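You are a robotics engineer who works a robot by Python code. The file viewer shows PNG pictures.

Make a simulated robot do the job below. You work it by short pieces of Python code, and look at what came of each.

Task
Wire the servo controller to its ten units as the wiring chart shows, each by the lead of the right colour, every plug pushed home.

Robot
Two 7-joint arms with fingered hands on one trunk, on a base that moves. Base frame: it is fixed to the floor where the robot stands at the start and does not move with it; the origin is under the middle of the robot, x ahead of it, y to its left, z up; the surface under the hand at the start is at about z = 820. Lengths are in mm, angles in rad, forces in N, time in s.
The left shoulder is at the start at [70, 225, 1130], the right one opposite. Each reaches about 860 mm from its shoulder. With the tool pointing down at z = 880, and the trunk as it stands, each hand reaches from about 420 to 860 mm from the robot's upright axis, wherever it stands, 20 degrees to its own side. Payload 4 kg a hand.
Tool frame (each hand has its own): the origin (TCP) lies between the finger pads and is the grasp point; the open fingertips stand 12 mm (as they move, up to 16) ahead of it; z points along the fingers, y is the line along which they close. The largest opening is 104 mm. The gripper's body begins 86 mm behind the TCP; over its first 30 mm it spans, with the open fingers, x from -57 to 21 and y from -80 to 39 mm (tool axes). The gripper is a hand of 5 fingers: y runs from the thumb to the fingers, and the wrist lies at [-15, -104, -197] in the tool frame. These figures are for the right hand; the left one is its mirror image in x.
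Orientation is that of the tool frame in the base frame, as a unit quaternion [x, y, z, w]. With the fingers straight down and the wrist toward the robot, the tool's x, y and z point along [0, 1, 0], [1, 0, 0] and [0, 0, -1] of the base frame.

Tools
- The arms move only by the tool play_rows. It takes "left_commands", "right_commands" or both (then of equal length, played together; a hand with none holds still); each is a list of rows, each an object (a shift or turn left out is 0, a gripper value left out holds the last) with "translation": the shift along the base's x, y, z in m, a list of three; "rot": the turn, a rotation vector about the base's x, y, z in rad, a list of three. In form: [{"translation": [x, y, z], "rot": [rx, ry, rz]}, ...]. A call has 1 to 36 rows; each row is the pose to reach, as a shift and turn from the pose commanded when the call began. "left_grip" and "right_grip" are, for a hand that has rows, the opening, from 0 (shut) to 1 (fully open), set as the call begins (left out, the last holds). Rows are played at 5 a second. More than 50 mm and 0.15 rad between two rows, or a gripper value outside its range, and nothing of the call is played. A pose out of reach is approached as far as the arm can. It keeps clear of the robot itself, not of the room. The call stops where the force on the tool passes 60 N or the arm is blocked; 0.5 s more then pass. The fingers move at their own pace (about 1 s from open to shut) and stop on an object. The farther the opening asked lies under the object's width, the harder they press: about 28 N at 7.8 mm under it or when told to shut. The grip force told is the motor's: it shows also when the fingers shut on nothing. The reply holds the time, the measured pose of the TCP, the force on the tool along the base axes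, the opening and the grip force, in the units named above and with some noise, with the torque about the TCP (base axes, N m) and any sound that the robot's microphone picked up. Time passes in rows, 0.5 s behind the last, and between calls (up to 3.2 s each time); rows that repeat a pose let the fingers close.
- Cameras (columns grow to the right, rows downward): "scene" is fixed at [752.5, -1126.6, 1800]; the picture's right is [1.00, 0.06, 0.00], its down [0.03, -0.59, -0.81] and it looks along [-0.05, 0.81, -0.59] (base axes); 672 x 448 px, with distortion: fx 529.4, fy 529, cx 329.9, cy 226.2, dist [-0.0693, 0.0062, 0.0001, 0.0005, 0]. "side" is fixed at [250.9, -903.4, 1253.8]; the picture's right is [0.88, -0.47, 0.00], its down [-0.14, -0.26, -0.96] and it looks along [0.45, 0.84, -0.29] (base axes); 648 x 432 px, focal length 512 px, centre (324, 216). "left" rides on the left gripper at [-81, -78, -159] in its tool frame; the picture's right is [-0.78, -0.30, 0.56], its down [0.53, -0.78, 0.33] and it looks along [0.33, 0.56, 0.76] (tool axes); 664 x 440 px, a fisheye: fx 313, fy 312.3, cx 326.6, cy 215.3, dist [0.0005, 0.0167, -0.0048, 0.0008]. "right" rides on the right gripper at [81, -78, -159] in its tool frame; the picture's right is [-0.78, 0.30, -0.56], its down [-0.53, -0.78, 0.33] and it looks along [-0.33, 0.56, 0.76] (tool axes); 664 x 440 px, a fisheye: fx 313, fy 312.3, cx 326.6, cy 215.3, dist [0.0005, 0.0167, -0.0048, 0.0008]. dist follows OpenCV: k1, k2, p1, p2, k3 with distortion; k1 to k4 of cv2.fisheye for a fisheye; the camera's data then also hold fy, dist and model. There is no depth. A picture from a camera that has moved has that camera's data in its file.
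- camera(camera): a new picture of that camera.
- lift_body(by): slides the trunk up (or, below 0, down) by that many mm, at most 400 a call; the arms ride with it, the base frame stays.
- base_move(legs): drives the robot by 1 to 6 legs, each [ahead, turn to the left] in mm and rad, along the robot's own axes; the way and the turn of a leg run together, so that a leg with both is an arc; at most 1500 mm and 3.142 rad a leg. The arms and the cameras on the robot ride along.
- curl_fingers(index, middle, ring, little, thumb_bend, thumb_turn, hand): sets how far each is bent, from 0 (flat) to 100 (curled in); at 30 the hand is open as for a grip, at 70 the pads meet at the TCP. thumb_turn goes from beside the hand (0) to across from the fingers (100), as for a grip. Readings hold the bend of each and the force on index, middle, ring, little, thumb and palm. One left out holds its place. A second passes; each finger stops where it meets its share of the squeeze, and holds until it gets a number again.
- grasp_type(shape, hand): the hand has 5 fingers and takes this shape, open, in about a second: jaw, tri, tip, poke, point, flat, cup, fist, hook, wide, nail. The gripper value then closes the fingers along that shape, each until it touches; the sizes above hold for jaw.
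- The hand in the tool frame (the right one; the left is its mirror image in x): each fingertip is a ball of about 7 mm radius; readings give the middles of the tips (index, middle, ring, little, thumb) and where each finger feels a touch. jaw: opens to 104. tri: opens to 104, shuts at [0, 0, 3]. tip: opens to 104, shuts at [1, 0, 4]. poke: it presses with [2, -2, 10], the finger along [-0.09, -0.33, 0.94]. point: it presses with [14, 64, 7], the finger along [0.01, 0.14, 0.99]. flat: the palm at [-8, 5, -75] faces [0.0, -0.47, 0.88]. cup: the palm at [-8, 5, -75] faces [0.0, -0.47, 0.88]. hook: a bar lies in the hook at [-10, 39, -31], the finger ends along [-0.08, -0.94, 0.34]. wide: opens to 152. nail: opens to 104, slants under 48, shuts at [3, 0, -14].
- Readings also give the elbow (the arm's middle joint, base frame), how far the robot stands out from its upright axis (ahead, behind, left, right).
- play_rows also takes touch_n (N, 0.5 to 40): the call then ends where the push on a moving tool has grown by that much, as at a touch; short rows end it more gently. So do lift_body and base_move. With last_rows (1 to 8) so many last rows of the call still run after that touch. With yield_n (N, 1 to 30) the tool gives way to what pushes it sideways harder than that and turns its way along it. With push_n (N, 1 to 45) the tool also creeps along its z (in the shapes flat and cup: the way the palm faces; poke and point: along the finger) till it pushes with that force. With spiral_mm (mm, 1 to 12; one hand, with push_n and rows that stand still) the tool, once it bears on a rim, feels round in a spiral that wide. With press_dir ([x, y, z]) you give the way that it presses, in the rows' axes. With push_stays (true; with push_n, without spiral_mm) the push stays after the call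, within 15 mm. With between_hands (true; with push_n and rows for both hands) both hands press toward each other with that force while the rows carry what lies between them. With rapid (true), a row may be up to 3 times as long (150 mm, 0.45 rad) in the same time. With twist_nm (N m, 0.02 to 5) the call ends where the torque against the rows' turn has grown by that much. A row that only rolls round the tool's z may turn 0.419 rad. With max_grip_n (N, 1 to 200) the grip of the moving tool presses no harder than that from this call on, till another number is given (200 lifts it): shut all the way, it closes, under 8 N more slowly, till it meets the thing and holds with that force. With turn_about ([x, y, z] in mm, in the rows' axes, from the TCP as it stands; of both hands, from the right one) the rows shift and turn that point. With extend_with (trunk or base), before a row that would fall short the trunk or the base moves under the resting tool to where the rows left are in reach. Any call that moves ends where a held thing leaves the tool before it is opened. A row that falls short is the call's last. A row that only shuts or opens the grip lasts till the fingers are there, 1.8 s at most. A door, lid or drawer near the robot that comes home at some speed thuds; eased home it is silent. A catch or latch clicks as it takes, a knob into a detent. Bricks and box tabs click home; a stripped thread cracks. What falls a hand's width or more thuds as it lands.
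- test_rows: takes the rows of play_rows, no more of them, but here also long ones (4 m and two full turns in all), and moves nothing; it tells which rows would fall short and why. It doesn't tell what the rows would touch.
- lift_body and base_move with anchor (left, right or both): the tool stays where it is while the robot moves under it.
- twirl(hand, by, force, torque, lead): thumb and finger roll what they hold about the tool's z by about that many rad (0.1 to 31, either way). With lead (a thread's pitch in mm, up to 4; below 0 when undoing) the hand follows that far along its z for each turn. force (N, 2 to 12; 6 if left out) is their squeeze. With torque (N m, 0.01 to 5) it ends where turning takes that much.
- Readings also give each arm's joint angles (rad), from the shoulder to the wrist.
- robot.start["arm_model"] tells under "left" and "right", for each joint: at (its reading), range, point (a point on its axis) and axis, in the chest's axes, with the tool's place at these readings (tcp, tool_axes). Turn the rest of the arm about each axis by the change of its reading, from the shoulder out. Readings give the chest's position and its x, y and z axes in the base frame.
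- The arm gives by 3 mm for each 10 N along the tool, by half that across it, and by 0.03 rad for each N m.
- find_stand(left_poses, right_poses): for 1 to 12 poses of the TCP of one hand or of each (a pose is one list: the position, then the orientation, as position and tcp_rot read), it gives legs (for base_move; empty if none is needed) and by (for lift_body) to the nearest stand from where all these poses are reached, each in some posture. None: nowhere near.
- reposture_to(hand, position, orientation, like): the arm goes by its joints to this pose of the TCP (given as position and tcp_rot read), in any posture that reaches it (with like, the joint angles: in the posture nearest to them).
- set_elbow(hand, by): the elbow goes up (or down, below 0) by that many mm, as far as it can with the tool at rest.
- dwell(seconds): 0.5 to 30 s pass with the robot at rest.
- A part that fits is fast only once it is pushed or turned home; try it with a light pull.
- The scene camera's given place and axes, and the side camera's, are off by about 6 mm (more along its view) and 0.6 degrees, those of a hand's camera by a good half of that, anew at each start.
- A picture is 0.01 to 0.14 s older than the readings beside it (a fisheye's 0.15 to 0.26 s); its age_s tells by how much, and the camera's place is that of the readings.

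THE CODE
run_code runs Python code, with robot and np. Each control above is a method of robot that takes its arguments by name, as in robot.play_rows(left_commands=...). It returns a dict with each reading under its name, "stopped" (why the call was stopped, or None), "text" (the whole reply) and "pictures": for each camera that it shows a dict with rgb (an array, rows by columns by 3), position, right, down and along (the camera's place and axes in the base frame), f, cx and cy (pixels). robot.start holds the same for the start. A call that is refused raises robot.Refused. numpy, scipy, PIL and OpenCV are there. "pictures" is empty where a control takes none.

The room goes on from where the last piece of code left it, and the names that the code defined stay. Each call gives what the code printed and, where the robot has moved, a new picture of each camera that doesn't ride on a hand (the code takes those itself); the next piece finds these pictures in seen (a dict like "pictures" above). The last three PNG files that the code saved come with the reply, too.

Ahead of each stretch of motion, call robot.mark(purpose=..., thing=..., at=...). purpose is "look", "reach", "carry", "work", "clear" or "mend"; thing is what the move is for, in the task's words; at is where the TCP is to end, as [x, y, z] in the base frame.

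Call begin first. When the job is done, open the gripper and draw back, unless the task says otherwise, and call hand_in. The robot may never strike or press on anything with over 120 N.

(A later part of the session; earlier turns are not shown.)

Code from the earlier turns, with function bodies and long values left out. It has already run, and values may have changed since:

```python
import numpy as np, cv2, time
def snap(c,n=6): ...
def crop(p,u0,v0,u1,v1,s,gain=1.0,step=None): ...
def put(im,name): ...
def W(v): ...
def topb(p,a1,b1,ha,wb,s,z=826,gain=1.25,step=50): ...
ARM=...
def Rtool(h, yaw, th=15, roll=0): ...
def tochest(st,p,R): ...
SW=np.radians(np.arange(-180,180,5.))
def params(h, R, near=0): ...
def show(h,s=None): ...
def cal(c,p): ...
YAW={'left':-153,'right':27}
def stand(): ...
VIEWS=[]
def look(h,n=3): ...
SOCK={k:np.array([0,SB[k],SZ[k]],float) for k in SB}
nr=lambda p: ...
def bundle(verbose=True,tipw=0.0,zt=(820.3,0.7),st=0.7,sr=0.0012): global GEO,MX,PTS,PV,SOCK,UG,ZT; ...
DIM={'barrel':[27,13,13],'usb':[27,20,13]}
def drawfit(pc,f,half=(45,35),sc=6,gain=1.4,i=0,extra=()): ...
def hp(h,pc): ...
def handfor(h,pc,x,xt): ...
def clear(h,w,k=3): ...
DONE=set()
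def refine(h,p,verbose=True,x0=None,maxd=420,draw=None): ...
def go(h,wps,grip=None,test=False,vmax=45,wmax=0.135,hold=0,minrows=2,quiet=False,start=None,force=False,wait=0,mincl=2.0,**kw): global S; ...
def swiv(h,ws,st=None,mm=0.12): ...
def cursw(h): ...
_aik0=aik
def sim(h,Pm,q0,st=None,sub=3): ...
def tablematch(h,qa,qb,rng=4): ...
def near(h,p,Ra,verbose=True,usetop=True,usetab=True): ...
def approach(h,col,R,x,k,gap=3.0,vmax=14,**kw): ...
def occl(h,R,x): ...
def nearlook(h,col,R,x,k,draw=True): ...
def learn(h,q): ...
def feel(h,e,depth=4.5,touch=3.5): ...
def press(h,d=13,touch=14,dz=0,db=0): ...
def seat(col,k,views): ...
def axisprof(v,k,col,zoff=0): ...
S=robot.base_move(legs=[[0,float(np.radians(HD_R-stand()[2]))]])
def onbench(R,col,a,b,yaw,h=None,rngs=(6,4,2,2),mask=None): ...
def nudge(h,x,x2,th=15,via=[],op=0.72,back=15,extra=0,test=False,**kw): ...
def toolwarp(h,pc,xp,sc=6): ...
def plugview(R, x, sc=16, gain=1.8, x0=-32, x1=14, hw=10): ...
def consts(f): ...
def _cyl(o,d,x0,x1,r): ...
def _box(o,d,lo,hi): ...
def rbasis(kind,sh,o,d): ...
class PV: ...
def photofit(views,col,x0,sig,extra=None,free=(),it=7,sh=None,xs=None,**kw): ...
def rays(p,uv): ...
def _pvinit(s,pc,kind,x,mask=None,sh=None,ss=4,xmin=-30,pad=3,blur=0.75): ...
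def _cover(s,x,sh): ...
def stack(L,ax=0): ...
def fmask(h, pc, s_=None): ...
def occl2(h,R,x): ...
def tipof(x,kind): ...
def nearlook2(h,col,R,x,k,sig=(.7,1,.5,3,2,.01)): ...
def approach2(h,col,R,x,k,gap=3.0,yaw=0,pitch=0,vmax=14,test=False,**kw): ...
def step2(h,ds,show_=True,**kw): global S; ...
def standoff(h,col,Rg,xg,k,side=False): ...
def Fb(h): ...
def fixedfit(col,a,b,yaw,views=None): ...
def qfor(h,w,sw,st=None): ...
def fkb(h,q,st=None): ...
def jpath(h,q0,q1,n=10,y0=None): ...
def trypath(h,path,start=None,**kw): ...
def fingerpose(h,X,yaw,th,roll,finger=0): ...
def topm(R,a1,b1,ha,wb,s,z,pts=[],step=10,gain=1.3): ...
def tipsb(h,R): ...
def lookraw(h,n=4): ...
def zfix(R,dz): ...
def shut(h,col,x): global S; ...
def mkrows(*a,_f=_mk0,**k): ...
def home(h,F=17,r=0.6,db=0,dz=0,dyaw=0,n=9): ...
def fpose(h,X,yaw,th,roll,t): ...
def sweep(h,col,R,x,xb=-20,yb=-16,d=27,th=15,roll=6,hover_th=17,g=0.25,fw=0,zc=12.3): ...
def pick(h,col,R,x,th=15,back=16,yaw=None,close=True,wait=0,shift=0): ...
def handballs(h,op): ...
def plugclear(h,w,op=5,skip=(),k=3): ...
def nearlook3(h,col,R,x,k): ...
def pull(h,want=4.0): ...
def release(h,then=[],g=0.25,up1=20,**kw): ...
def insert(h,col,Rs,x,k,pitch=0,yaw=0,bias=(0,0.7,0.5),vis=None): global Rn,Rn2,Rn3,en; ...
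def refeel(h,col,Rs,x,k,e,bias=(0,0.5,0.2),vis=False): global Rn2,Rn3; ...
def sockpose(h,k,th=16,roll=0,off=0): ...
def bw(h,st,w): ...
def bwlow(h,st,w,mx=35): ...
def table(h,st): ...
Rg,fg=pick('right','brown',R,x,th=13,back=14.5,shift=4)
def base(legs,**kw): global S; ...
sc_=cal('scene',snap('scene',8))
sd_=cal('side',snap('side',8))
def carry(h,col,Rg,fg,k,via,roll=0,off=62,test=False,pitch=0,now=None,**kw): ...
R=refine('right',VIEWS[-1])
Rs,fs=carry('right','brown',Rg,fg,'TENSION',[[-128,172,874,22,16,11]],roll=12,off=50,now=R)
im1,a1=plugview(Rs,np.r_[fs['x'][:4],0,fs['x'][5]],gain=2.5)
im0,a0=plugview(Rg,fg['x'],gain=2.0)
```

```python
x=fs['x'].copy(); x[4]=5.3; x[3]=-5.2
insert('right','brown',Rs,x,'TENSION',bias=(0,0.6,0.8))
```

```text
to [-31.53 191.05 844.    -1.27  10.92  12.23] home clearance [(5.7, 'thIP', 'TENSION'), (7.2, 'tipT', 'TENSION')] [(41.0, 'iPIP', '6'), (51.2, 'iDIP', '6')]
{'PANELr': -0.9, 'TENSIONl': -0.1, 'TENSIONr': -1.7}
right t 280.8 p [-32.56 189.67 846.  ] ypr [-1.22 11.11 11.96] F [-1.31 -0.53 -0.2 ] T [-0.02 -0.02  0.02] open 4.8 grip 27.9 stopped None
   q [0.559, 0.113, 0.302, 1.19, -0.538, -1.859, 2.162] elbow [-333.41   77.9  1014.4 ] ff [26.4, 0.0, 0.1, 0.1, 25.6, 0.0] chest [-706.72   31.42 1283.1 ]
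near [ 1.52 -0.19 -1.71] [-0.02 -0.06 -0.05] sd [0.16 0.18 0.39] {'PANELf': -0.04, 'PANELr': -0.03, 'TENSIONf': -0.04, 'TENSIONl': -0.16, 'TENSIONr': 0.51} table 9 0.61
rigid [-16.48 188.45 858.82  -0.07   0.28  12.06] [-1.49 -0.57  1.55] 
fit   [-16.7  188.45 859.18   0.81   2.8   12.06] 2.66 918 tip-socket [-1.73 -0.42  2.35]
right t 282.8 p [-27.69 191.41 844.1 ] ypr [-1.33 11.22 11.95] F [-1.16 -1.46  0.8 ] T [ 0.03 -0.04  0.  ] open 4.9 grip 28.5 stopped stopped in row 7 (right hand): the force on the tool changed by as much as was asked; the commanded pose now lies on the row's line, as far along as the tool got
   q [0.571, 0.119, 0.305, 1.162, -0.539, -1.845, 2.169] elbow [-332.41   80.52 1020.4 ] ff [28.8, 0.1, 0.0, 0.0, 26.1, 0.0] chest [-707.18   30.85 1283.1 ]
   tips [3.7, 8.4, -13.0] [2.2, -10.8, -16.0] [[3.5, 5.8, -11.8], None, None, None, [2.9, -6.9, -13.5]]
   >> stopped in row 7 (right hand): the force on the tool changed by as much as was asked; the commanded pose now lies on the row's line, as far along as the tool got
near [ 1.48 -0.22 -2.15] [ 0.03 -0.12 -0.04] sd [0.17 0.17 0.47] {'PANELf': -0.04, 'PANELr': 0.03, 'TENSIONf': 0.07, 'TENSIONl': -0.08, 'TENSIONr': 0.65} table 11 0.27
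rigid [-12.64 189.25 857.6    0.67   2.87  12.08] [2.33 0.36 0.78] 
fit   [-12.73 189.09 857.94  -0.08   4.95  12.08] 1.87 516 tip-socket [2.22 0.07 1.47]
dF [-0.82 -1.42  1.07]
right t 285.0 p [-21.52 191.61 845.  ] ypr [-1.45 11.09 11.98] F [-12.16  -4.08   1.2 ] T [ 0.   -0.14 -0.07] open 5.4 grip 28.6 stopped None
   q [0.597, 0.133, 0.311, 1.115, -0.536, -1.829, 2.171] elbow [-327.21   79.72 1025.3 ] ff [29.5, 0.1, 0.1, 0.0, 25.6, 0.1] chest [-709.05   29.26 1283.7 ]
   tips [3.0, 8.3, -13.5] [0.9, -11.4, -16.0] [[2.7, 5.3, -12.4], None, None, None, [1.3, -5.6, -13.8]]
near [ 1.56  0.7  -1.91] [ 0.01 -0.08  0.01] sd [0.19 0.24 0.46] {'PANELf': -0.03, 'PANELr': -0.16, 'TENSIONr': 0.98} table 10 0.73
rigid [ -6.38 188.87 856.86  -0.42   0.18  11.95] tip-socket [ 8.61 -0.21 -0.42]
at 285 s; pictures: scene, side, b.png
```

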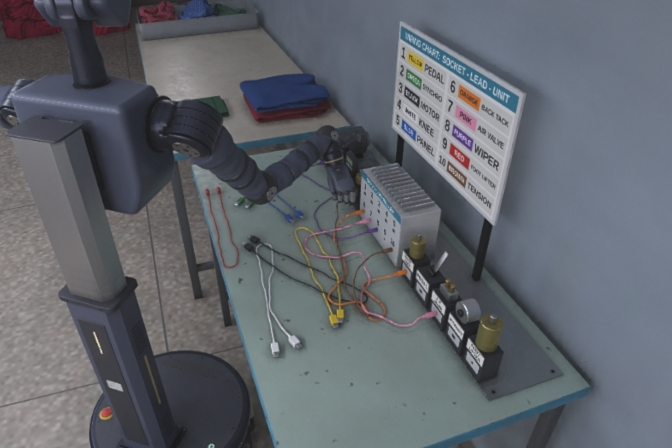

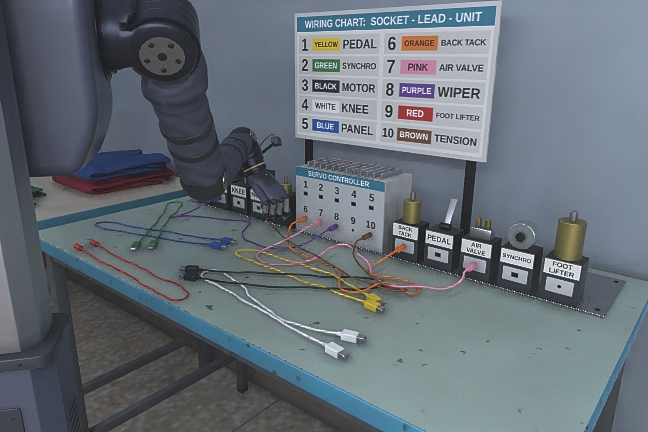

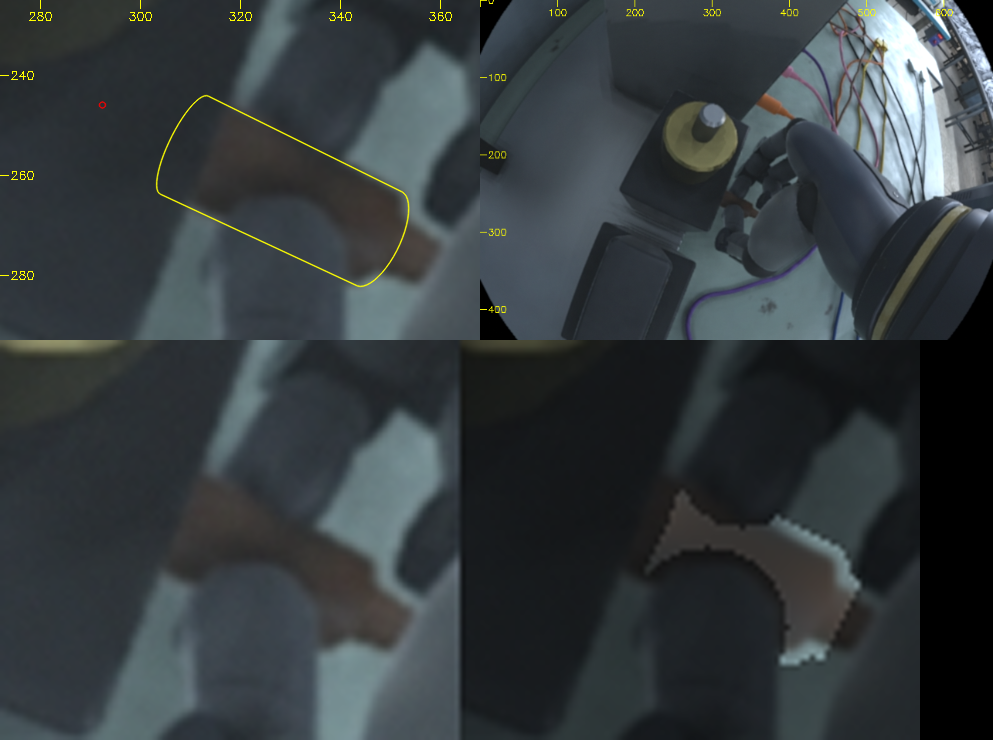

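```python
Rn4,f4,e4=nearlook2('right','brown',Rs,x,'TENSION',sig=(3,1,.5,3,2,.01))
ok=home('right',F=18,db=-1.2,dz=0.3,n=8)
Rn5,f5,e5=nearlook2('right','brown',Rs,x,'TENSION',sig=(3,1,.5,3,2,.01))
if ok: pull('right')
```

```text
near [ 1.55  0.72 -1.92] [ 0.01 -0.08  0.01] sd [0.19 0.24 0.46] {'PANELf': -0.03, 'PANELr': -0.16, 'TENSIONr': 1.0} table 10 0.74
rigid [ -6.38 188.89 856.84  -0.42   0.18  11.95] [ 8.6  -0.18 -0.44] 
fit   [ -7.64 189.3  856.82   1.65   0.6   11.95] 2.37 445 tip-socket [ 7.34  0.58 -0.39]
right t 286.7 p [-18.22 190.43 845.3 ] ypr [-1.5  10.94 11.89] F [-16.78  -3.2    1.  ] T [ 0.02 -0.18 -0.09] open 5.4 grip 28.2 stopped None
   q [0.606, 0.138, 0.312, 1.098, -0.534, -1.824, 2.169] elbow [-322.71   81.62 1025.8 ] ff [29.3, 0.0, 0.0, 0.0, 26.7, 0.0] chest [-710.72   29.42 1284.1 ]
   tips [3.0, 8.3, -13.5] [0.9, -11.4, -16.0] [[2.8, 6.5, -12.1], None, None, None, [1.1, -6.1, -12.7]]
   >> heard: snap
near [ 1.48  1.41 -2.28] [ 0.02 -0.13 -0.06] sd [0.21 0.22 0.51] {'PANELf': -0.01, 'PANELr': -0.08, 'TENSIONr': 0.87} table 8 0.58
rigid [ -3.15 188.98 857.77  -0.3    0.03  11.96] [11.84 -0.08  0.47] 
fit   [ -3.45 189.65 857.86   2.82   0.52  11.96] 2.1 348 tip-socket [11.52  1.12  0.64]
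right t 288.7 p [-21.73 190.61 844.3 ] ypr [-1.21 11.14 12.07] F [ 4.67 -1.55  1.2 ] T [0.   0.09 0.02] open 5.2 grip 27.8 stopped None
   q [0.586, 0.127, 0.311, 1.138, -0.539, -1.833, 2.164] elbow [-327.4    79.26 1022.8 ] ff [29.4, 0.0, 0.0, 0.0, 28.1, 0.0] chest [-707.54   31.55 1284.3 ]
   tips [3.0, 8.3, -13.5] [3.4, -11.2, -16.0] [[2.7, 4.5, -13.1], None, None, None, [3.2, -7.6, -13.2]]
pull: force -16.8 -> 4.9 moved [-3.51  0.18 -1.  ]
at 289 s; pictures: scene, side, b.png
```

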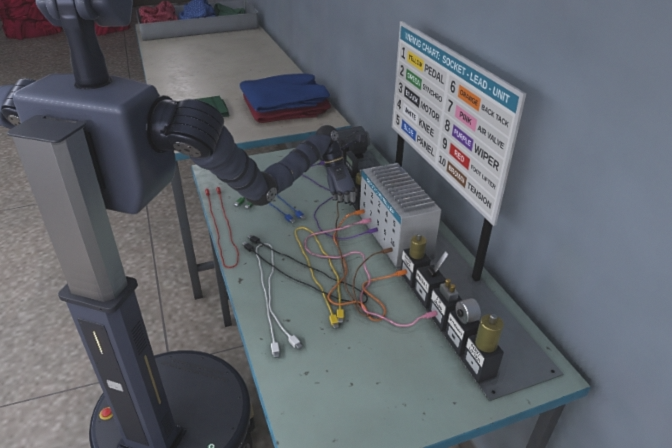

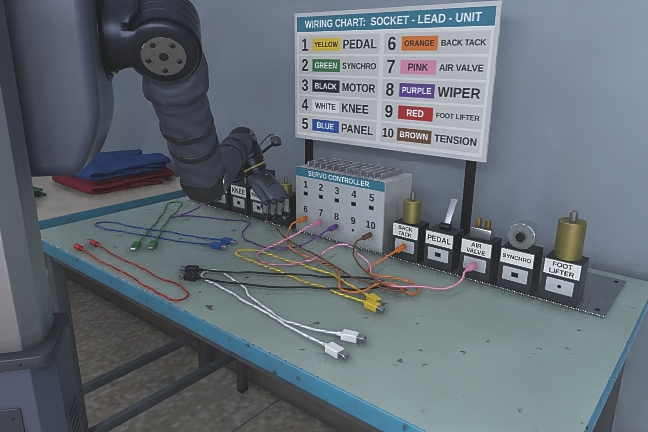

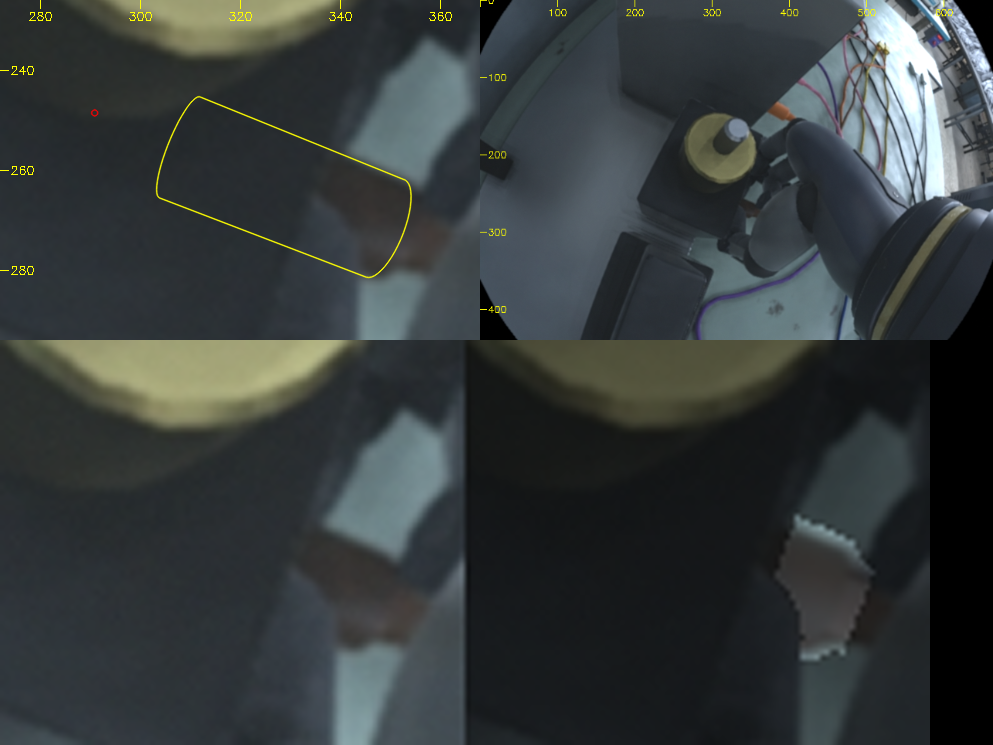

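```python
DONE.add('TENSION')
sc_=cal('scene',snap('scene',8)); sd_=cal('side',snap('side',8))
put(stack([topb(sc_,-100,-150,200,230,4,z=826,step=20),crop(sd_,340,270,430,325,10,1.15,20)],1),'a.png')
hov=np.r_[-236,-258,860,268,15,0]
swiv('right',[hov,hov-[0,0,40,0,0,0]])
p0=np.array([-95,165,905.]); 
for path in ([[-150,130,915,60,14,4],[-230,60,915,135,10,0],[-260,-80,905,205,12,0],hov],[[-150,60,915,60,14,4],[-220,-80,915,135,10,0],[-250,-190,905,205,12,0],hov]):
    rows,Pm=mkrows('right',[[-95,165,905,10,12,10]]+path,YAW['right'],wmax=0.145); print(len(rows),robot.test_rows(right_commands=rows[:36])['text'][:120])
    for q,e_,z in sim('right',Pm,S['right_joint angles'])[::3]: print('   ',q,round(e_),round(z))
```

```text
[-236. -258.  860.  268.] d 453 [(-180, -180, 'z', 1350, 1350, 'best', -180, 0.16), (-140, -45, 'z', 1305, 1021, 'best', -75, 0.53), (115, 175, 'z', 1239, 1350, 'best', 145, 0.51)]
[-236. -258.  820.  268.] d 475 [(-115, -40, 'z', 1211, 1004, 'best', -70, 0.51), (90, 100, 'z', 1137, 1167, 'best', 95, 0.2), (145, 175, 'z', 1280, 1311, 'best', 155, 0.44)]
36 every row is in reach
right fingertips at the last pose, as now bent (base frame): [[712.0, -187.0, 873.0], [714.0, -161
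    [ 0.54  0.11  0.3   1.25 -0.54 -1.88  2.12] 0 1014
    [ 0.3   0.02  0.24  1.79 -0.65 -2.01  1.74] 7 975
    [ 0.1   0.09  0.17  2.03 -0.51 -1.9   1.46] 0 960
    [-0.12  0.2   0.19  2.22 -0.26 -1.72  1.22] 0 961
    [-0.35  0.32  0.27  2.35  0.04 -1.51  0.97] 0 985
    [-0.6   0.48  0.39  2.4   0.39 -1.24  0.69] 0 1035
    [-0.88  0.66  0.55  2.35  0.84 -0.94  0.28] 0 1109
    [-1.13  0.81  0.71  2.23  1.42 -0.81 -0.41] 0 1177
    [-1.15  0.82  0.79  2.08  1.76 -1.09 -1.03] 1 1184
    [-1.15  0.88  0.8   1.94  1.84 -1.38 -1.46] 1 1190
    [-1.15  0.94  0.76  1.81  1.76 -1.61 -1.87] 1 1196
    [-1.15  0.96  0.7   1.72  1.54 -1.73 -2.29] 3 1198
36 every row is in reach
right fingertips at the last pose, as now bent (base frame): [[712.0, -187.0, 873.0], [714.0, -161
    [ 0.54  0.11  0.3   1.24 -0.54 -1.88  2.12] 0 1014
    [ 0.29  0.03  0.25  1.81 -0.64 -2.01  1.72] 7 974
    [ 0.    0.12  0.26  2.12 -0.44 -1.89  1.42] 0 958
    [-0.31  0.22  0.41  2.32 -0.1  -1.63  1.15] 0 974
    [-0.67  0.31  0.61  2.39  0.32 -1.3   0.84] 0 1030
    [-1.03  0.41  0.79  2.34  0.8  -0.92  0.4 ] 0 1119
    [-1.15  0.44  0.93  2.19  1.39 -0.88 -0.38] 5 1154
    [-1.15  0.48  1.    2.01  1.72 -1.16 -0.97] 1 1159
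    [-1.15  0.59  1.    1.85  1.82 -1.43 -1.38] 1 1167
    [-1.15  0.72  0.96  1.74  1.8  -1.63 -1.72] 1 1177
    [-1.15  0.83  0.86  1.69  1.68 -1.74 -2.05] 1 1187
    [-1.15  0.93  0.73  1.69  1.51 -1.76 -2.34] 1 1194
at 289 s; pictures: scene, side, a.png
```

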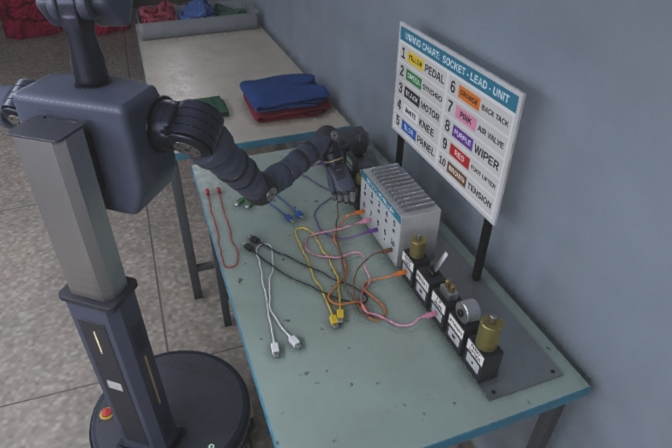

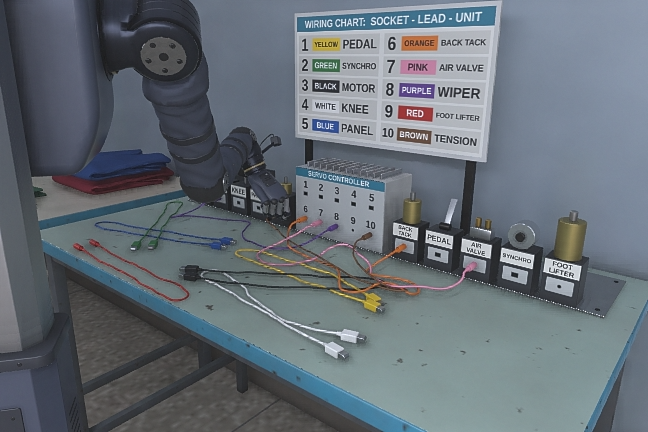

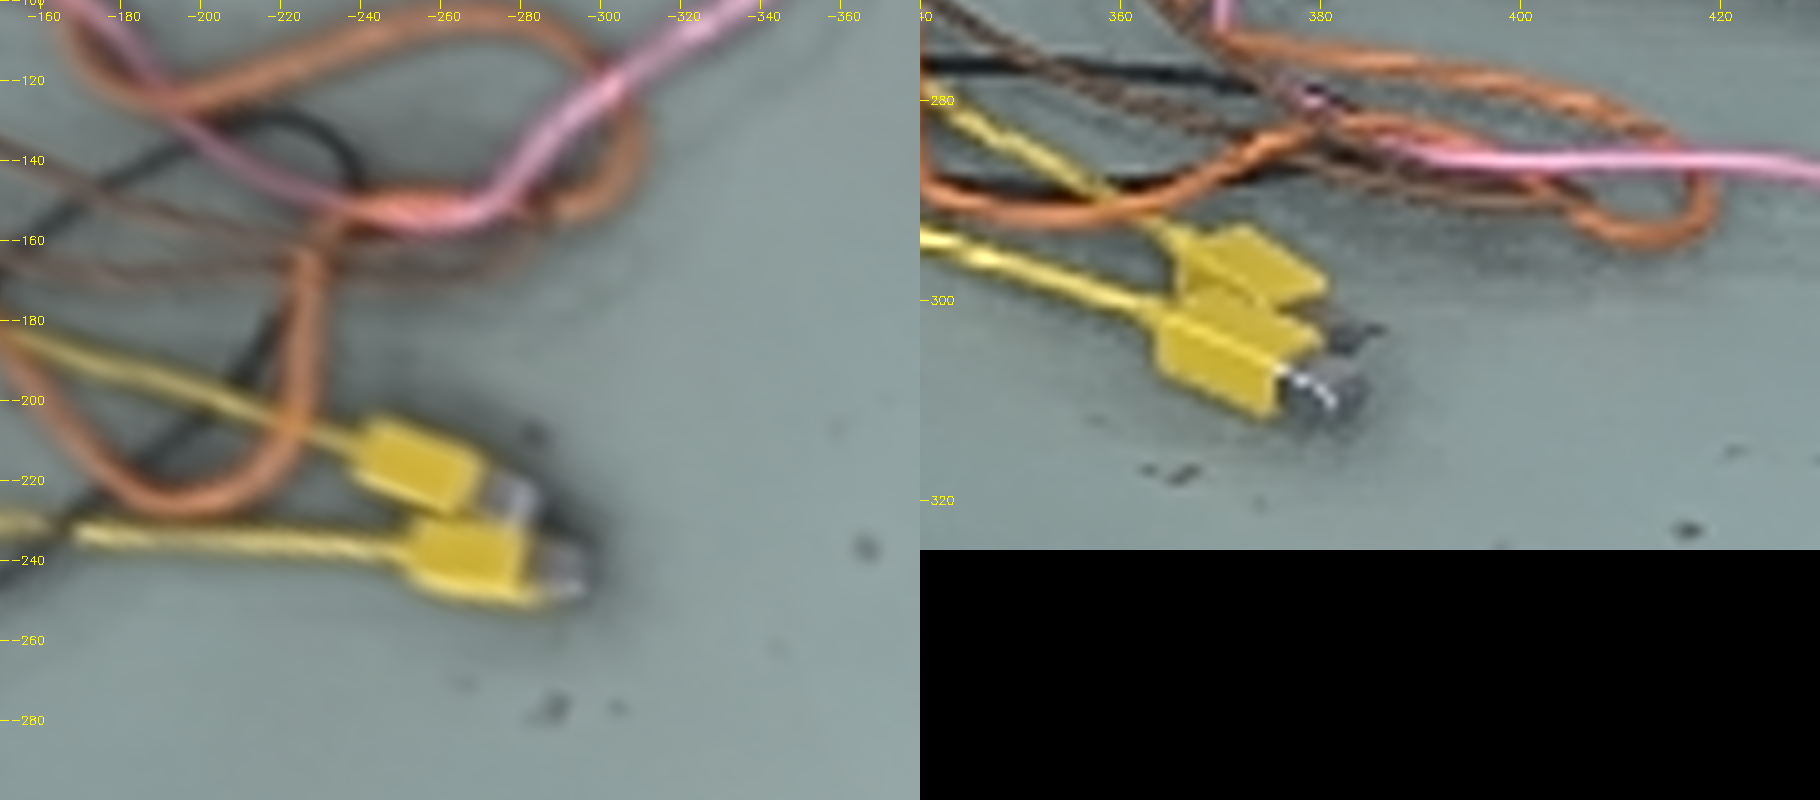

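```python
def bn(h,st,w,lo=-25,hi=125):
    w=np.r_[w,np.zeros(6-len(w))]; r=_aik0(h,*tochest(st,w[:3],Rtool(h,*w[3:])))
    if r is None: return -9
    Q,m,el,d,wr=r; m=np.minimum(m,(el[:,2]+st[3]-935)/100); k=(np.degrees(SW)<=hi)&(np.degrees(SW)>=lo); return round(float(min(m[k].max(),(632-d)/60)),2)
s0=stand()
for hd in (26,36,45,53):
    for z in (1200,1283,1360):
        st=(s0[0],s0[1],hd,z)
        print(hd,z,'Y',[bn('right',st,[-236,-258,zz,268,th,0]) for th in (8,16) for zz in (830,865)],'W',[bn('right',st,[-380,-300,830,yw,15,0]) for yw in (265,285)],'PED',bn('right',st,sockpose('right','PEDAL',16,0,40)),'1',[bn('right',st,sockpose('right','1',th,0,o),hi=60) for th,o in((16,55),(10,0))],'R2',bn('right',st,[-439,425,814,87,15,0]))
for st in [(-700,-120,88,1283),(-700,-250,88,1283),(-700,-250,70,1283),(-700,-350,88,1283),(-720,-100,53,1283),(-780,-60,53,1283)]:
    print(st,'Y',[bn('right',st,[-236,-258,zz,268,th,0]) for th in (8,16) for zz in (830,865)],'W',[bn('right',st,[-380,-300,830,yw,15,0]) for yw in (265,285)],'PED',bn('right',st,sockpose('right','PEDAL',16,0,40)),'1',[bn('right',st,sockpose('right','1',th,0,o),hi=60) for th,o in((16,55),(10,0))],'4',[bn('right',st,sockpose('right','4',th,0,o),hi=60) for th,o in((16,55),(10,0))])
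```

```text
26 1200 Y [0.39, 0.35, 0.41, 0.3] W [0.17, 0.18] PED 0.37 1 [0.03, 0.08] R2 0.01
26 1283 Y [0.54, 0.51, 0.55, 0.46] W [0.58, 0.48] PED 0.43 1 [0.11, 0.18] R2 -0.01
26 1360 Y [0.48, 0.52, 0.6, 0.59] W [0.7, 0.64] PED 0.63 1 [0.21, -0.07] R2 -0.11
36 1200 Y [0.25, 0.14, 0.34, 0.16] W [0.03, -0.01] PED 0.38 1 [0.06, 0.07] R2 0.18
36 1283 Y [0.54, 0.55, 0.56, 0.52] W [0.18, 0.18] PED 0.44 1 [0.13, 0.19] R2 0.17
36 1360 Y [0.47, 0.51, 0.61, 0.59] W [0.39, 0.47] PED 0.65 1 [0.23, 0.28] R2 0.09
45 1200 Y [0.09, 0.02, 0.1, -0.0] W [-0.06, -0.07] PED 0.3 1 [0.06, 0.05] R2 0.28
45 1283 Y [0.27, 0.2, 0.32, 0.21] W [0.09, 0.14] PED 0.48 1 [0.17, 0.18] R2 0.31
45 1360 Y [0.42, 0.41, 0.58, 0.57] W [0.25, 0.24] PED 0.66 1 [0.24, 0.31] R2 0.26
53 1200 Y [0.0, -0.05, 0.02, -0.06] W [-0.08, -0.09] PED 0.29 1 [0.04, 0.06] R2 0.22
53 1283 Y [0.19, 0.1, 0.18, 0.09] W [0.14, 0.25] PED 0.47 1 [0.19, 0.18] R2 0.3
53 1360 Y [0.33, 0.25, 0.38, 0.27] W [0.3, 0.24] PED 0.67 1 [0.27, 0.32] R2 0.41
(-700, -120, 88, 1283) Y [0.07, 0.01, 0.07, 0.01] W [0.08, 0.19] PED 0.44 1 [0.16, 0.16] 4 [0.35, 0.3]
(-700, -250, 88, 1283) Y [0.16, 0.1, 0.13, 0.08] W [0.1, 0.07] PED 0.38 1 [0.08, 0.11] 4 [0.19, 0.17]
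(-700, -250, 70, 1283) Y [0.35, 0.27, 0.37, 0.31] W [0.22, 0.25] PED 0.32 1 [0.08, 0.02] 4 [0.11, 0.11]
(-700, -350, 88, 1283) Y [0.26, 0.2, 0.27, 0.2] W [0.21, 0.22] PED 0.41 1 [0.11, -9] 4 [0.1, 0.12]
(-720, -100, 53, 1283) Y [0.36, 0.27, 0.57, 0.34] W [0.18, 0.18] PED 0.36 1 [0.12, 0.16] 4 [0.22, 0.21]
(-780, -60, 53, 1283) Y [0.41, 0.29, 0.54, 0.32] W [0.16, 0.14] PED 0.55 1 [0.22, 0.22] 4 [0.32, 0.31]
at 289 s; pictures: none, as the robot has not moved
```

```python
for z in (1320,1340,1360):
    st=(s0[0],s0[1],53.2,z)
    print(z,'Y',[bn('right',st,[-236,-258,zz,262,16,0]) for zz in (830,865)],'W',[bn('right',st,[-380,-300,830,yw,15,0]) for yw in (265,285)],'FOOT',[bn('right',st,sockpose('right','FOOT',th,r,0)) for th,r in((16,0),(12,0),(16,-12))],'SYN',bn('right',st,sockpose('right','SYNCHRO',12,0,0)),'G',bn('right',st,[-310,315,825,220,15,0]),'9',bn('right',st,sockpose('right','9',15,11,60),hi=40),bn('right',st,sockpose('right','9',10,11,0),hi=40),'K',bn('right',st,[-360,105,825,112,15,0]),'Bl',bn('right',st,[-200,195,825,281,15,0]))
```

```text
1320 Y [0.27, 0.18] W [0.21, 0.24] FOOT [0.23, 0.14, 0.35] SYN 0.9 G 1.05 9 0.36 0.45 K 0.28 Bl 0.58
1340 Y [0.31, 0.24] W [0.26, 0.24] FOOT [0.07, -0.02, 0.18] SYN 0.73 G 1.05 9 0.39 0.46 K 0.35 Bl 0.58
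1360 Y [0.38, 0.28] W [0.3, 0.24] FOOT [-0.1, -9, -0.01] SYN 0.55 G 1.01 9 0.43 0.49 K 0.42 Bl 0.41
at 289 s; pictures: none, as the robot has not moved
```

```python
robot.mark(purpose='clear',thing='brown plug in TENSION',at=W([-85,172,893]).tolist())
release('right',then=[[-85,172,893,8,11,11]],g=0.25,hold=1)
V1=look('right'); R1=refine('right',V1,verbose=False); R1['h']='right'; seat('brown','TENSION',[R1])
robot.mark(purpose='reach',thing='yellow plug',at=W([-262,-262,835]).tolist())
S=robot.lift_body(by=72); S=robot.grasp_type(shape='tip',hand='right'); show('right'); print(S['right_fingertips'])
hov=np.r_[-264,-262,872,266,14,0]
path=[[-150,120,965,60,12,4],[-230,40,945,135,10,0],[-270,-110,915,205,12,0],hov]
rows,Pm=mkrows('right',path,YAW['right'],wmax=0.148); print(len(rows),robot.test_rows(right_commands=rows[:36])['text'][:120])
for q,e_,z in sim('right',Pm,S['right_joint angles'])[::3]: print('   ',q,round(e_),round(z))
```

```text
right t 291.7 p [-87.23 173.98 893.2 ] ypr [ 7.83 10.63 10.82] F [ 1.02  0.11 -0.2 ] T [0.01 0.02 0.  ] open 25.9 grip 0.0 stopped None
   q [0.421, 0.014, 0.305, 1.599, -0.658, -2.011, 1.874] elbow [-387.21   66.83  992.1 ] ff [0.0, 0.0, 0.0, 0.0, 0.0, 0.0] chest [-707.59   31.68 1284.9 ]
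seat brown TENSION gap 0.67 [ 0.06 -0.08  0.  ] 54 0.24
right t 294.1 p [-86.09 171.54 967.  ] ypr [ 7.72 10.63 10.83] F [-0.26 -0.11 -0.4 ] T [ 0.03 -0.    0.01] open 95.3 grip 0.1 stopped None
   q [0.421, 0.014, 0.305, 1.597, -0.658, -2.009, 1.874] elbow [-388.92   66.91 1064.6 ] ff [0.1, 0.0, 0.0, 0.0, 0.0, 0.1] chest [-708.36   31.14 1356.5 ]
[[-0.1, 54.4, 2.8], [-8.1, -3.8, -47.3], [-24.7, -6.9, -56.2], [-36.3, -8.0, -60.7], [0.8, -57.8, 1.6]]
33 every row is in reach
right fingertips at the last pose, as now bent (base frame): [[647.0, -217.0, 868.0], [694.0, -178
    [ 0.39  0.02  0.29  1.63 -0.65 -2.    1.83] 0 1059
    [ 0.17  0.08  0.2   1.89 -0.54 -1.91  1.55] 0 1036
    [-0.09  0.17  0.18  2.13 -0.33 -1.74  1.29] 0 1032
    [-0.35  0.3   0.24  2.28 -0.04 -1.49  1.06] 0 1055
    [-0.63  0.46  0.34  2.32  0.28 -1.15  0.79] 0 1109
    [-0.94  0.7   0.44  2.27  0.68 -0.76  0.43] 0 1196
    [-1.15  0.84  0.57  2.14  1.38 -0.6  -0.41] 16 1254
    [-1.15  0.8   0.64  1.97  1.76 -0.94 -1.14] 1 1251
    [-1.15  0.88  0.62  1.81  1.84 -1.22 -1.59] 0 1260
    [-1.15  0.98  0.55  1.69  1.78 -1.39 -1.98] 1 1269
    [-1.15  1.03  0.46  1.62  1.6  -1.46 -2.32] 3 1274
at 294 s; pictures: scene, side
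```

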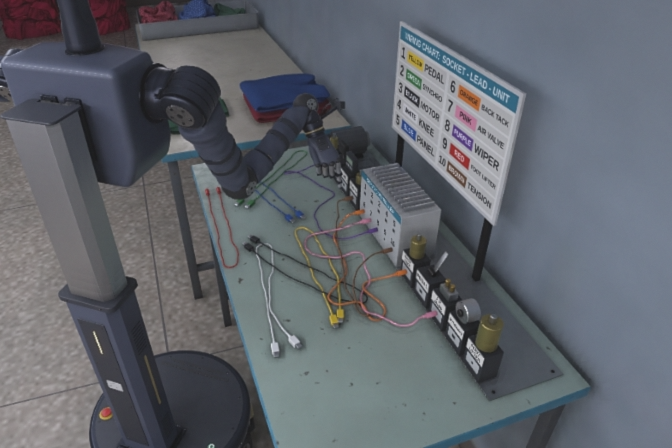

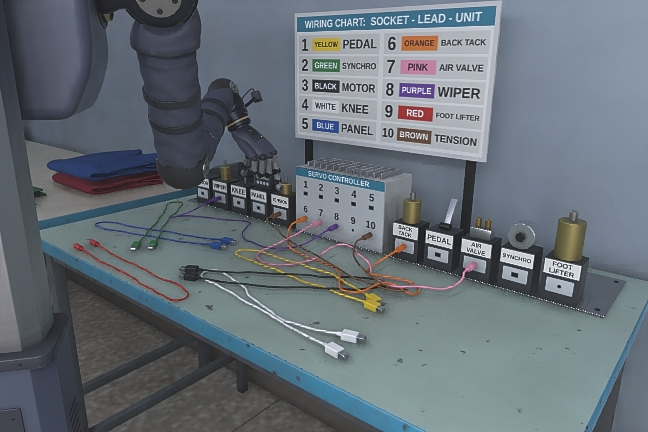

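```python
def simm(h,path,wmax=0.148,q0=None,start=None,y0=None,st=None,full=False):
    rows,Pm=mkrows(h,path,YAW[h] if y0 is None else y0,wmax=wmax,start=start); o=sim(h,Pm,S[h+'_joint angles'] if q0 is None else q0,st=st); Q=np.array([v[0] for v in o]); A=ARM[h]['rng']
    mg=np.minimum(Q-A[:,0],A[:,1]-Q).min(0); print(len(rows),'margins',mg.round(2),'min|q6|',abs(Q[:,5]).min().round(2),'max q2',Q[:,1].max().round(2),'err',round(max(v[1] for v in o)),'end',Q[-1].round(2),'clr',min(clear(h,w,1)[0] for w in Pm))
    if full:
        for q,e_,z in o[::3]: print('   ',q,round(e_),round(z))
    return o
for path in ([[-130,140,930,60,8,0],[-170,90,900,135,0,0],[-230,-60,895,205,5,0],hov],
             [[-130,160,930,60,8,0],[-190,160,900,135,0,0],[-240,20,895,210,5,0],hov],
             [[-130,160,930,60,8,0],[-190,200,900,135,0,0],[-250,100,895,220,10,0],hov],
             [[-130,60,930,60,8,0],[-170,-80,900,135,0,0],[-230,-200,895,205,5,0],hov],
             [[-120,0,930,40,8,0],[-160,-200,900,110,0,0],[-230,-300,895,190,5,0],hov],
             [[-130,60,930,60,8,-10],[-170,-80,900,135,-10,-10],[-230,-200,895,205,0,0],hov]):
    simm('right',path)
```

```text
33 margins [0.   0.42 2.1  0.45 0.88 0.01 0.57] min|q6| 0.18 max q2 1.35 err 9 end [-1.15  1.03  0.43  1.61  1.52 -1.47 -2.43] clr (69.4, 'idxPIP', 'ctrl')
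34 margins [0.   0.42 2.13 0.47 0.62 0.01 0.57] min|q6| 0.32 max q2 1.48 err 13 end [-1.15  1.03  0.43  1.61  1.52 -1.46 -2.43] clr (69.1, 'idxPIP', 'ctrl')
36 margins [0.44 0.43 1.84 0.53 0.58 0.01 0.33] min|q6| 0.68 max q2 1.69 err 0 end [-0.72  1.69 -0.72  1.61  2.29 -0.81 -2.67] clr (69.1, 'idxPIP', 'ctrl')
33 margins [0.   0.43 1.81 0.37 0.95 0.01 0.57] min|q6| 0.37 max q2 1.03 err 97 end [-1.15  1.03  0.43  1.61  1.51 -1.47 -2.43] clr (69.4, 'idxPIP', 'ctrl')
33 margins [0.   0.44 1.61 0.39 0.94 0.   0.57] min|q6| 0.45 max q2 0.98 err 64 end [-1.11  0.98  0.45  1.61  1.47 -1.52 -2.43] clr (70.0, 'idxPIP', 'ctrl')
34 margins [0.   0.43 1.79 0.35 1.23 0.01 1.17] min|q6| 0.09 max q2 1.02 err 324 end [-1.15  1.02  0.43  1.61 -1.63  1.47  0.71] clr (69.5, 'idxPIP', 'ctrl')
at 294 s; pictures: none, as the robot has not moved
```

```python
for path in ([[-130,60,930,60,18,5],[-170,-80,900,135,25,5],[-230,-200,895,205,20,0],hov],
             [[-130,100,930,60,18,8],[-190,0,900,135,25,10],[-250,-130,895,205,20,5],hov],
             [[-130,100,930,60,18,15],[-190,0,900,135,20,20],[-250,-130,895,205,15,10],hov],
             [[-130,100,930,60,15,15],[-220,20,900,135,15,20],[-280,-110,895,205,15,10],hov],
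             [[-130,100,930,60,20,10],[-220,20,900,135,30,10],[-280,-110,895,205,22,5],hov]):
    simm('right',path)
```

```text
33 margins [0.   0.43 1.92 0.38 0.88 0.02 0.57] min|q6| 0.44 max q2 1.03 err 2 end [-1.15  1.03  0.43  1.61  1.52 -1.47 -2.43] clr (69.8, 'idxPIP', 'ctrl')
33 margins [0.02 0.42 2.02 0.41 1.13 0.02 0.57] min|q6| 0.82 max q2 1.0 err 0 end [-1.13  1.    0.44  1.61  1.49 -1.5  -2.43] clr (69.4, 'idxPIP', 'ctrl')
33 margins [0.1  0.42 1.93 0.46 1.36 0.02 0.56] min|q6| 1.29 max q2 0.9 err 0 end [-1.05  0.9   0.49  1.61  1.38 -1.61 -2.45] clr (69.4, 'idxPIP', 'ctrl')
33 margins [0.08 0.42 1.98 0.46 1.35 0.02 0.56] min|q6| 1.28 max q2 0.94 err 0 end [-1.08  0.94  0.47  1.61  1.42 -1.58 -2.44] clr (68.7, 'idxPIP', 'ctrl')
33 margins [0.01 0.42 2.07 0.41 1.15 0.02 0.57] min|q6| 0.79 max q2 1.01 err 0 end [-1.14  1.01  0.44  1.61  1.5  -1.48 -2.43] clr (68.9, 'idxPIP', 'ctrl')
at 294 s; pictures: none, as the robot has not moved
```

```python
hov=np.r_[-256,-262,868,266,14,0]
go('right',[[-130,100,930,60,18,15],[-190,0,900,135,20,20],[-250,-130,895,205,15,10],hov],grip=0.33,hold=3,wmax=0.148)
print(S['right_fingertips'])
R=zfix(lookraw('right',8),-2.3)
put(stack([crop(R,0,0,664,440,1.2,1.2,100),crop(R,220,170,400,330,4.5,1.2,20)],1),'a.png')
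put(topm(R,-180,-210,100,110,8,ZT+13),'b.png')
```

```text
right t 301.5 p [-256.99 -261.19  868.7 ] ypr [-93.82  13.81  -0.19] F [-0.28  0.12 -0.8 ] T [0.01 0.02 0.01] open 34.2 grip 0.0 stopped None
   q [-1.028, 0.92, 0.468, 1.59, 1.393, -1.611, -2.454] elbow [-364.68 -331.94 1242.1 ] ff [0.0, 0.1, 0.0, 0.0, 0.0, 0.0] chest [-707.59   30.92 1355.4 ]
[[0.1, 24.1, 3.8], [-7.9, -4.2, -47.0], [-25.7, -6.5, -54.9], [-36.1, -7.7, -61.6], [-0.4, -24.7, 3.1]]
at 302 s; pictures: scene, side, a.png, b.png
```

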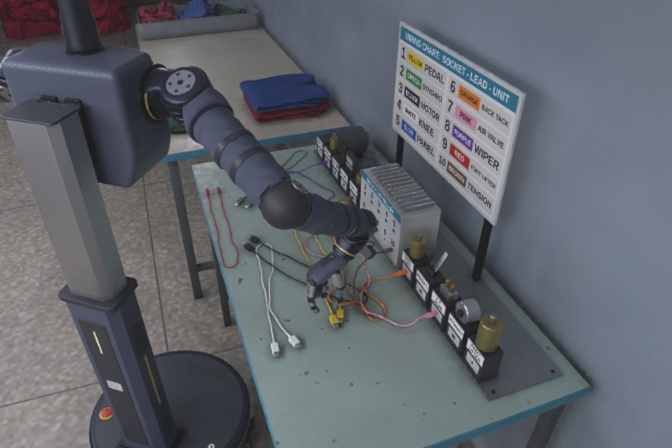

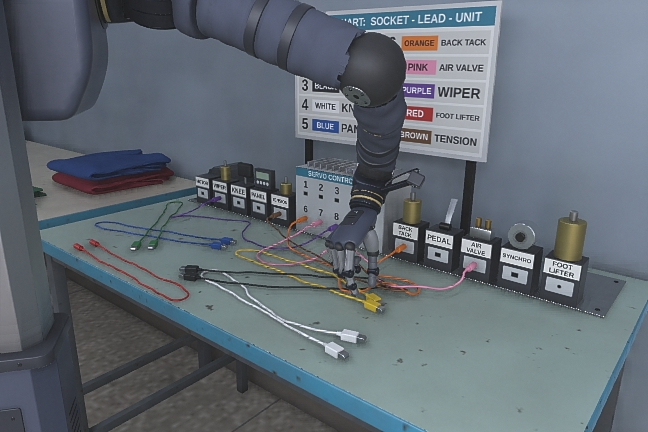

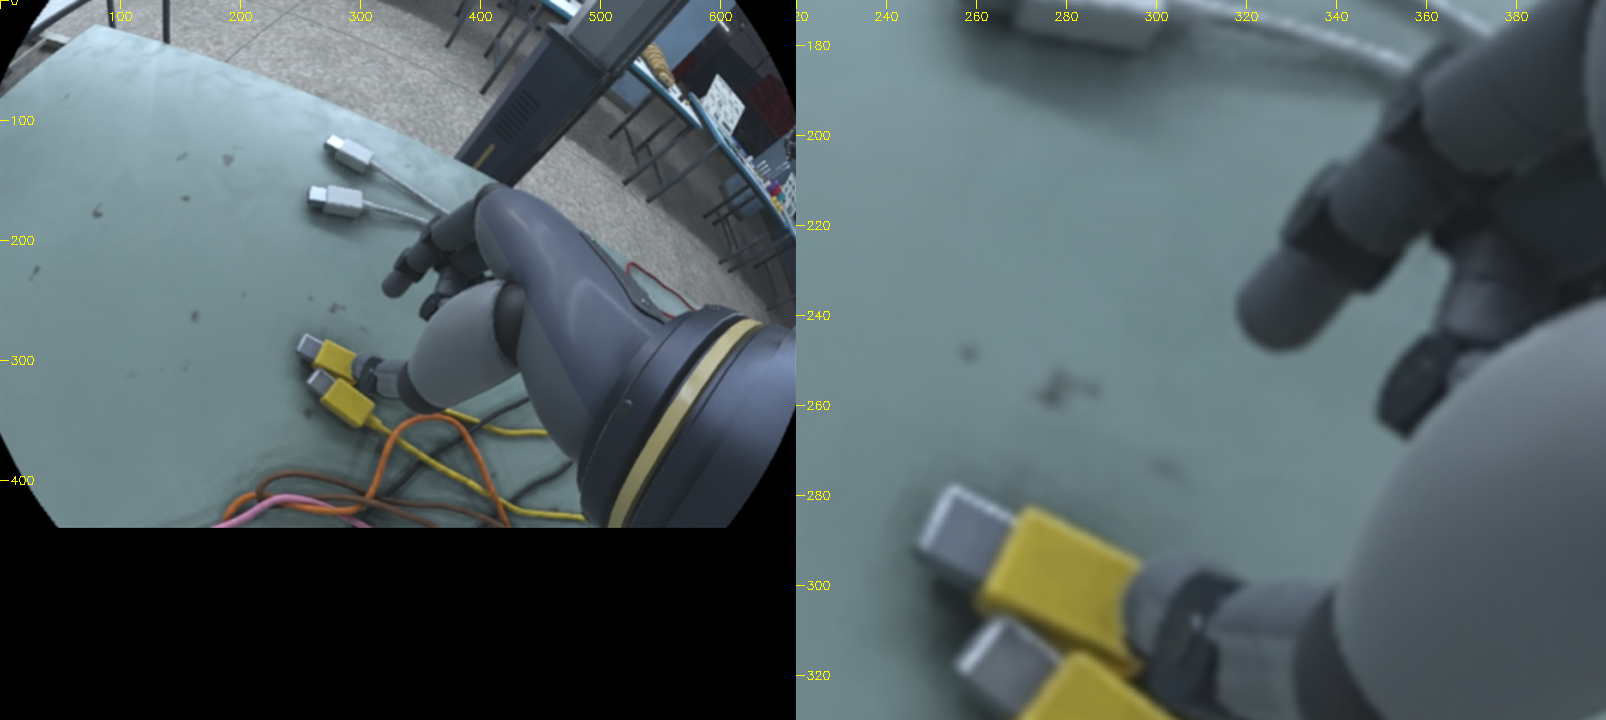

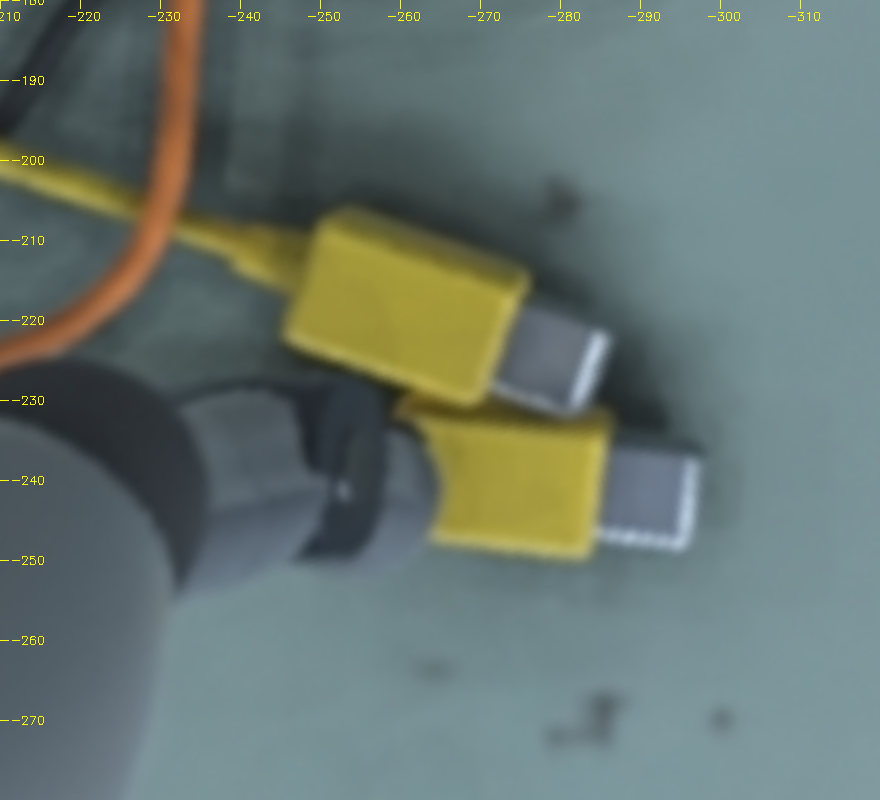

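```python
Rb=refine('right',[v for v in VIEWS if abs(v['S']['clock']-276.4)<0.3][-1],verbose=False)
Ry=refine('right',VIEWS[-1])
sh=dict(L=26.5,w=17,hh=12,pl=11.5,pw=12,ph=8,rl=11,rr=3.5); ims=[]
def usbfit(views,col,x,sh,free,n=2):
    x=np.array(x,float)
    for _ in range(n):
        x[2]=ZT+sh['hh']/2; f=photofit(views,col,x,[5,5,.01,8,.01,.01],free=free,sh=sh,it=5,xmin=-32,ss=4); x=f['x']; sh=f['sh']
    print(col,x,{k:round(float(v),1) for k,v in sh.items()},f['sd'][6:],round(f['rms'],2)); ims.append(f['V'][0].pic(4,1.3)); return f
fr=('L','w','hh','pl','pw','ph')
m=np.zeros((440,664),np.uint8); cv2.fillPoly(m,[np.array([[240,270],[330,270],[330,322],[300,320],[262,305],[240,298]])],1)
usbfit([(R,m)],'yellow',[-221,-273,0,251,0,0],sh,fr)
usbfit([(Rb,None)],'blue',[-178,190,0,281,0,0],sh,fr); usbfit([(Rb,None)],'blue',[-214,179,0,281,0,0],sh,fr)
put(stack(ims),'a.png')
```

```text
few edges 0
yellow [-223.18 -272.78  824.79  250.42    0.      0.  ] {'L': 26.4, 'w': 13.8, 'hh': 13.8, 'pl': 10.7, 'pw': 13.0, 'ph': 12.7, 'rl': 11.0, 'rr': 3.5} [0.17 0.21 0.46 0.12 0.19 0.43] 4.55
blue [-178.33  184.95  825.06  283.17    0.      0.  ] {'L': 27.2, 'w': 11.8, 'hh': 9.3, 'pl': 5.7, 'pw': 8.8, 'ph': 5.2, 'rl': 11.0, 'rr': 3.5} [0.17 0.2  0.6  0.19 0.3  0.79] 1.72
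blue [-214.81  176.41  825.48  283.81    0.      0.  ] {'L': 27.2, 'w': 10.1, 'hh': 13.2, 'pl': 10.1, 'pw': 7.4, 'ph': 6.5, 'rl': 11.0, 'rr': 3.5} [0.21 0.25 0.93 0.24 0.25 0.92] 2.16
at 302 s; pictures: a.png
```

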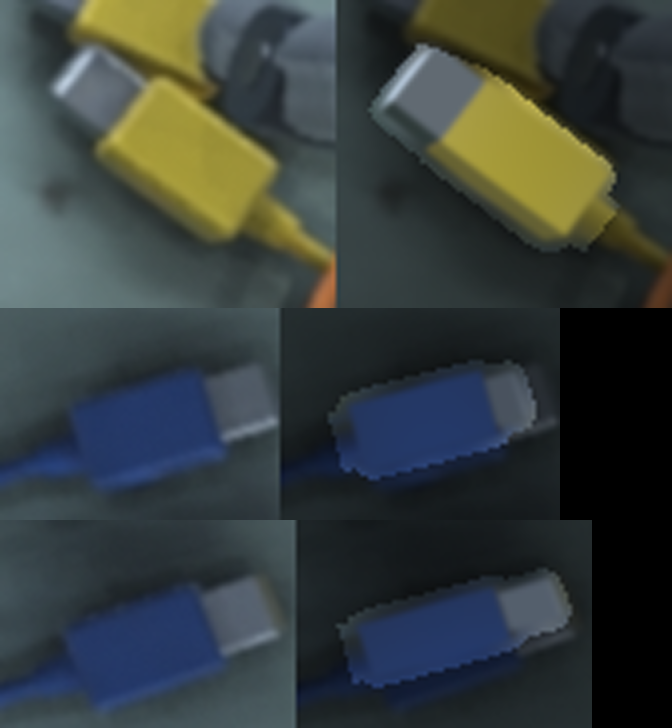

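```python
DIM['usb']=[26.3,16.3,11.]; sh=dict(L=26.3,w=16.3,hh=11,pl=11.5,pw=12,ph=8,rl=11,rr=3.5); ims=[]
def vat(t): 
    v=[v for v in VIEWS if abs(v['S']['clock']-t)<0.25 and v['h']=='right'][-1]; q=cal('right',v); q['raw']=nr(v); q['S']=v['S']; return zfix(q,-2.3)
for Rv,col,x0 in ((Rb,'blue',[-178,188,281]),(Rb,'blue',[-214,177,281]),(vat(163.5),'white',[-405,-322,265]),(vat(301.5),'white',[-348,-313,287]),(vat(206.6),'white',[-403,-320,265])):
    try:
        f=onbench(Rv,col,*x0,rngs=(10,6,4,2)); g=photofit([(Rv,None)],col,f['x'],[3,3,.01,5,.01,.01],free=fr,sh=sh,it=6,xmin=-34,pad=3.5); print('   ',g['x'][:4],{k:round(float(v),1) for k,v in g['sh'].items()},round(g['rms'],2))
        ims.append(stack([g['V'][0].pic(4,1.3),drawfit(Rv,f,(35,28),4,gain=1.3)],1))
    except Exception as e: print(repr(e))
put(stack(ims),'a.png')
```

```text
blue [-180.2   185.09  824.87  285.26] 0.22 45
    [-179.78  184.21  824.87  285.72] {'L': 26.8, 'w': 14.5, 'hh': 14.0, 'pl': 10.8, 'pw': 11.1, 'ph': 8.6, 'rl': 11.0, 'rr': 3.5} 1.91
blue [-217.45  176.62  824.87  287.36] 0.43 47
    [-217.32  175.64  824.87  285.92] {'L': 27.2, 'w': 13.8, 'hh': 12.0, 'pl': 11.1, 'pw': 12.3, 'ph': 6.5, 'rl': 11.0, 'rr': 3.5} 1.92
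white [-406.34 -322.89  824.87  262.88] 0.32 39
    [-406.89 -323.74  824.87  262.21] {'L': 27.1, 'w': 16.0, 'hh': 11.7, 'pl': 10.3, 'pw': 12.7, 'ph': 8.9, 'rl': 11.0, 'rr': 3.5} 3.91
white [-359.42 -317.87  824.87  287.43] 0.32 20
    [-358.98 -318.27  824.87  286.48] {'L': 26.6, 'w': 13.2, 'hh': 12.5, 'pl': 12.3, 'pw': 12.0, 'ph': 13.4, 'rl': 11.0, 'rr': 3.5} 5.55
white [-405.62 -325.82  824.87  265.38] 0.88 35
    [-406.31 -324.16  824.87  263.34] {'L': 28.4, 'w': 15.7, 'hh': 11.3, 'pl': 12.9, 'pw': 12.6, 'ph': 8.1, 'rl': 11.0, 'rr': 3.5} 5.09
at 302 s; pictures: a.png
```

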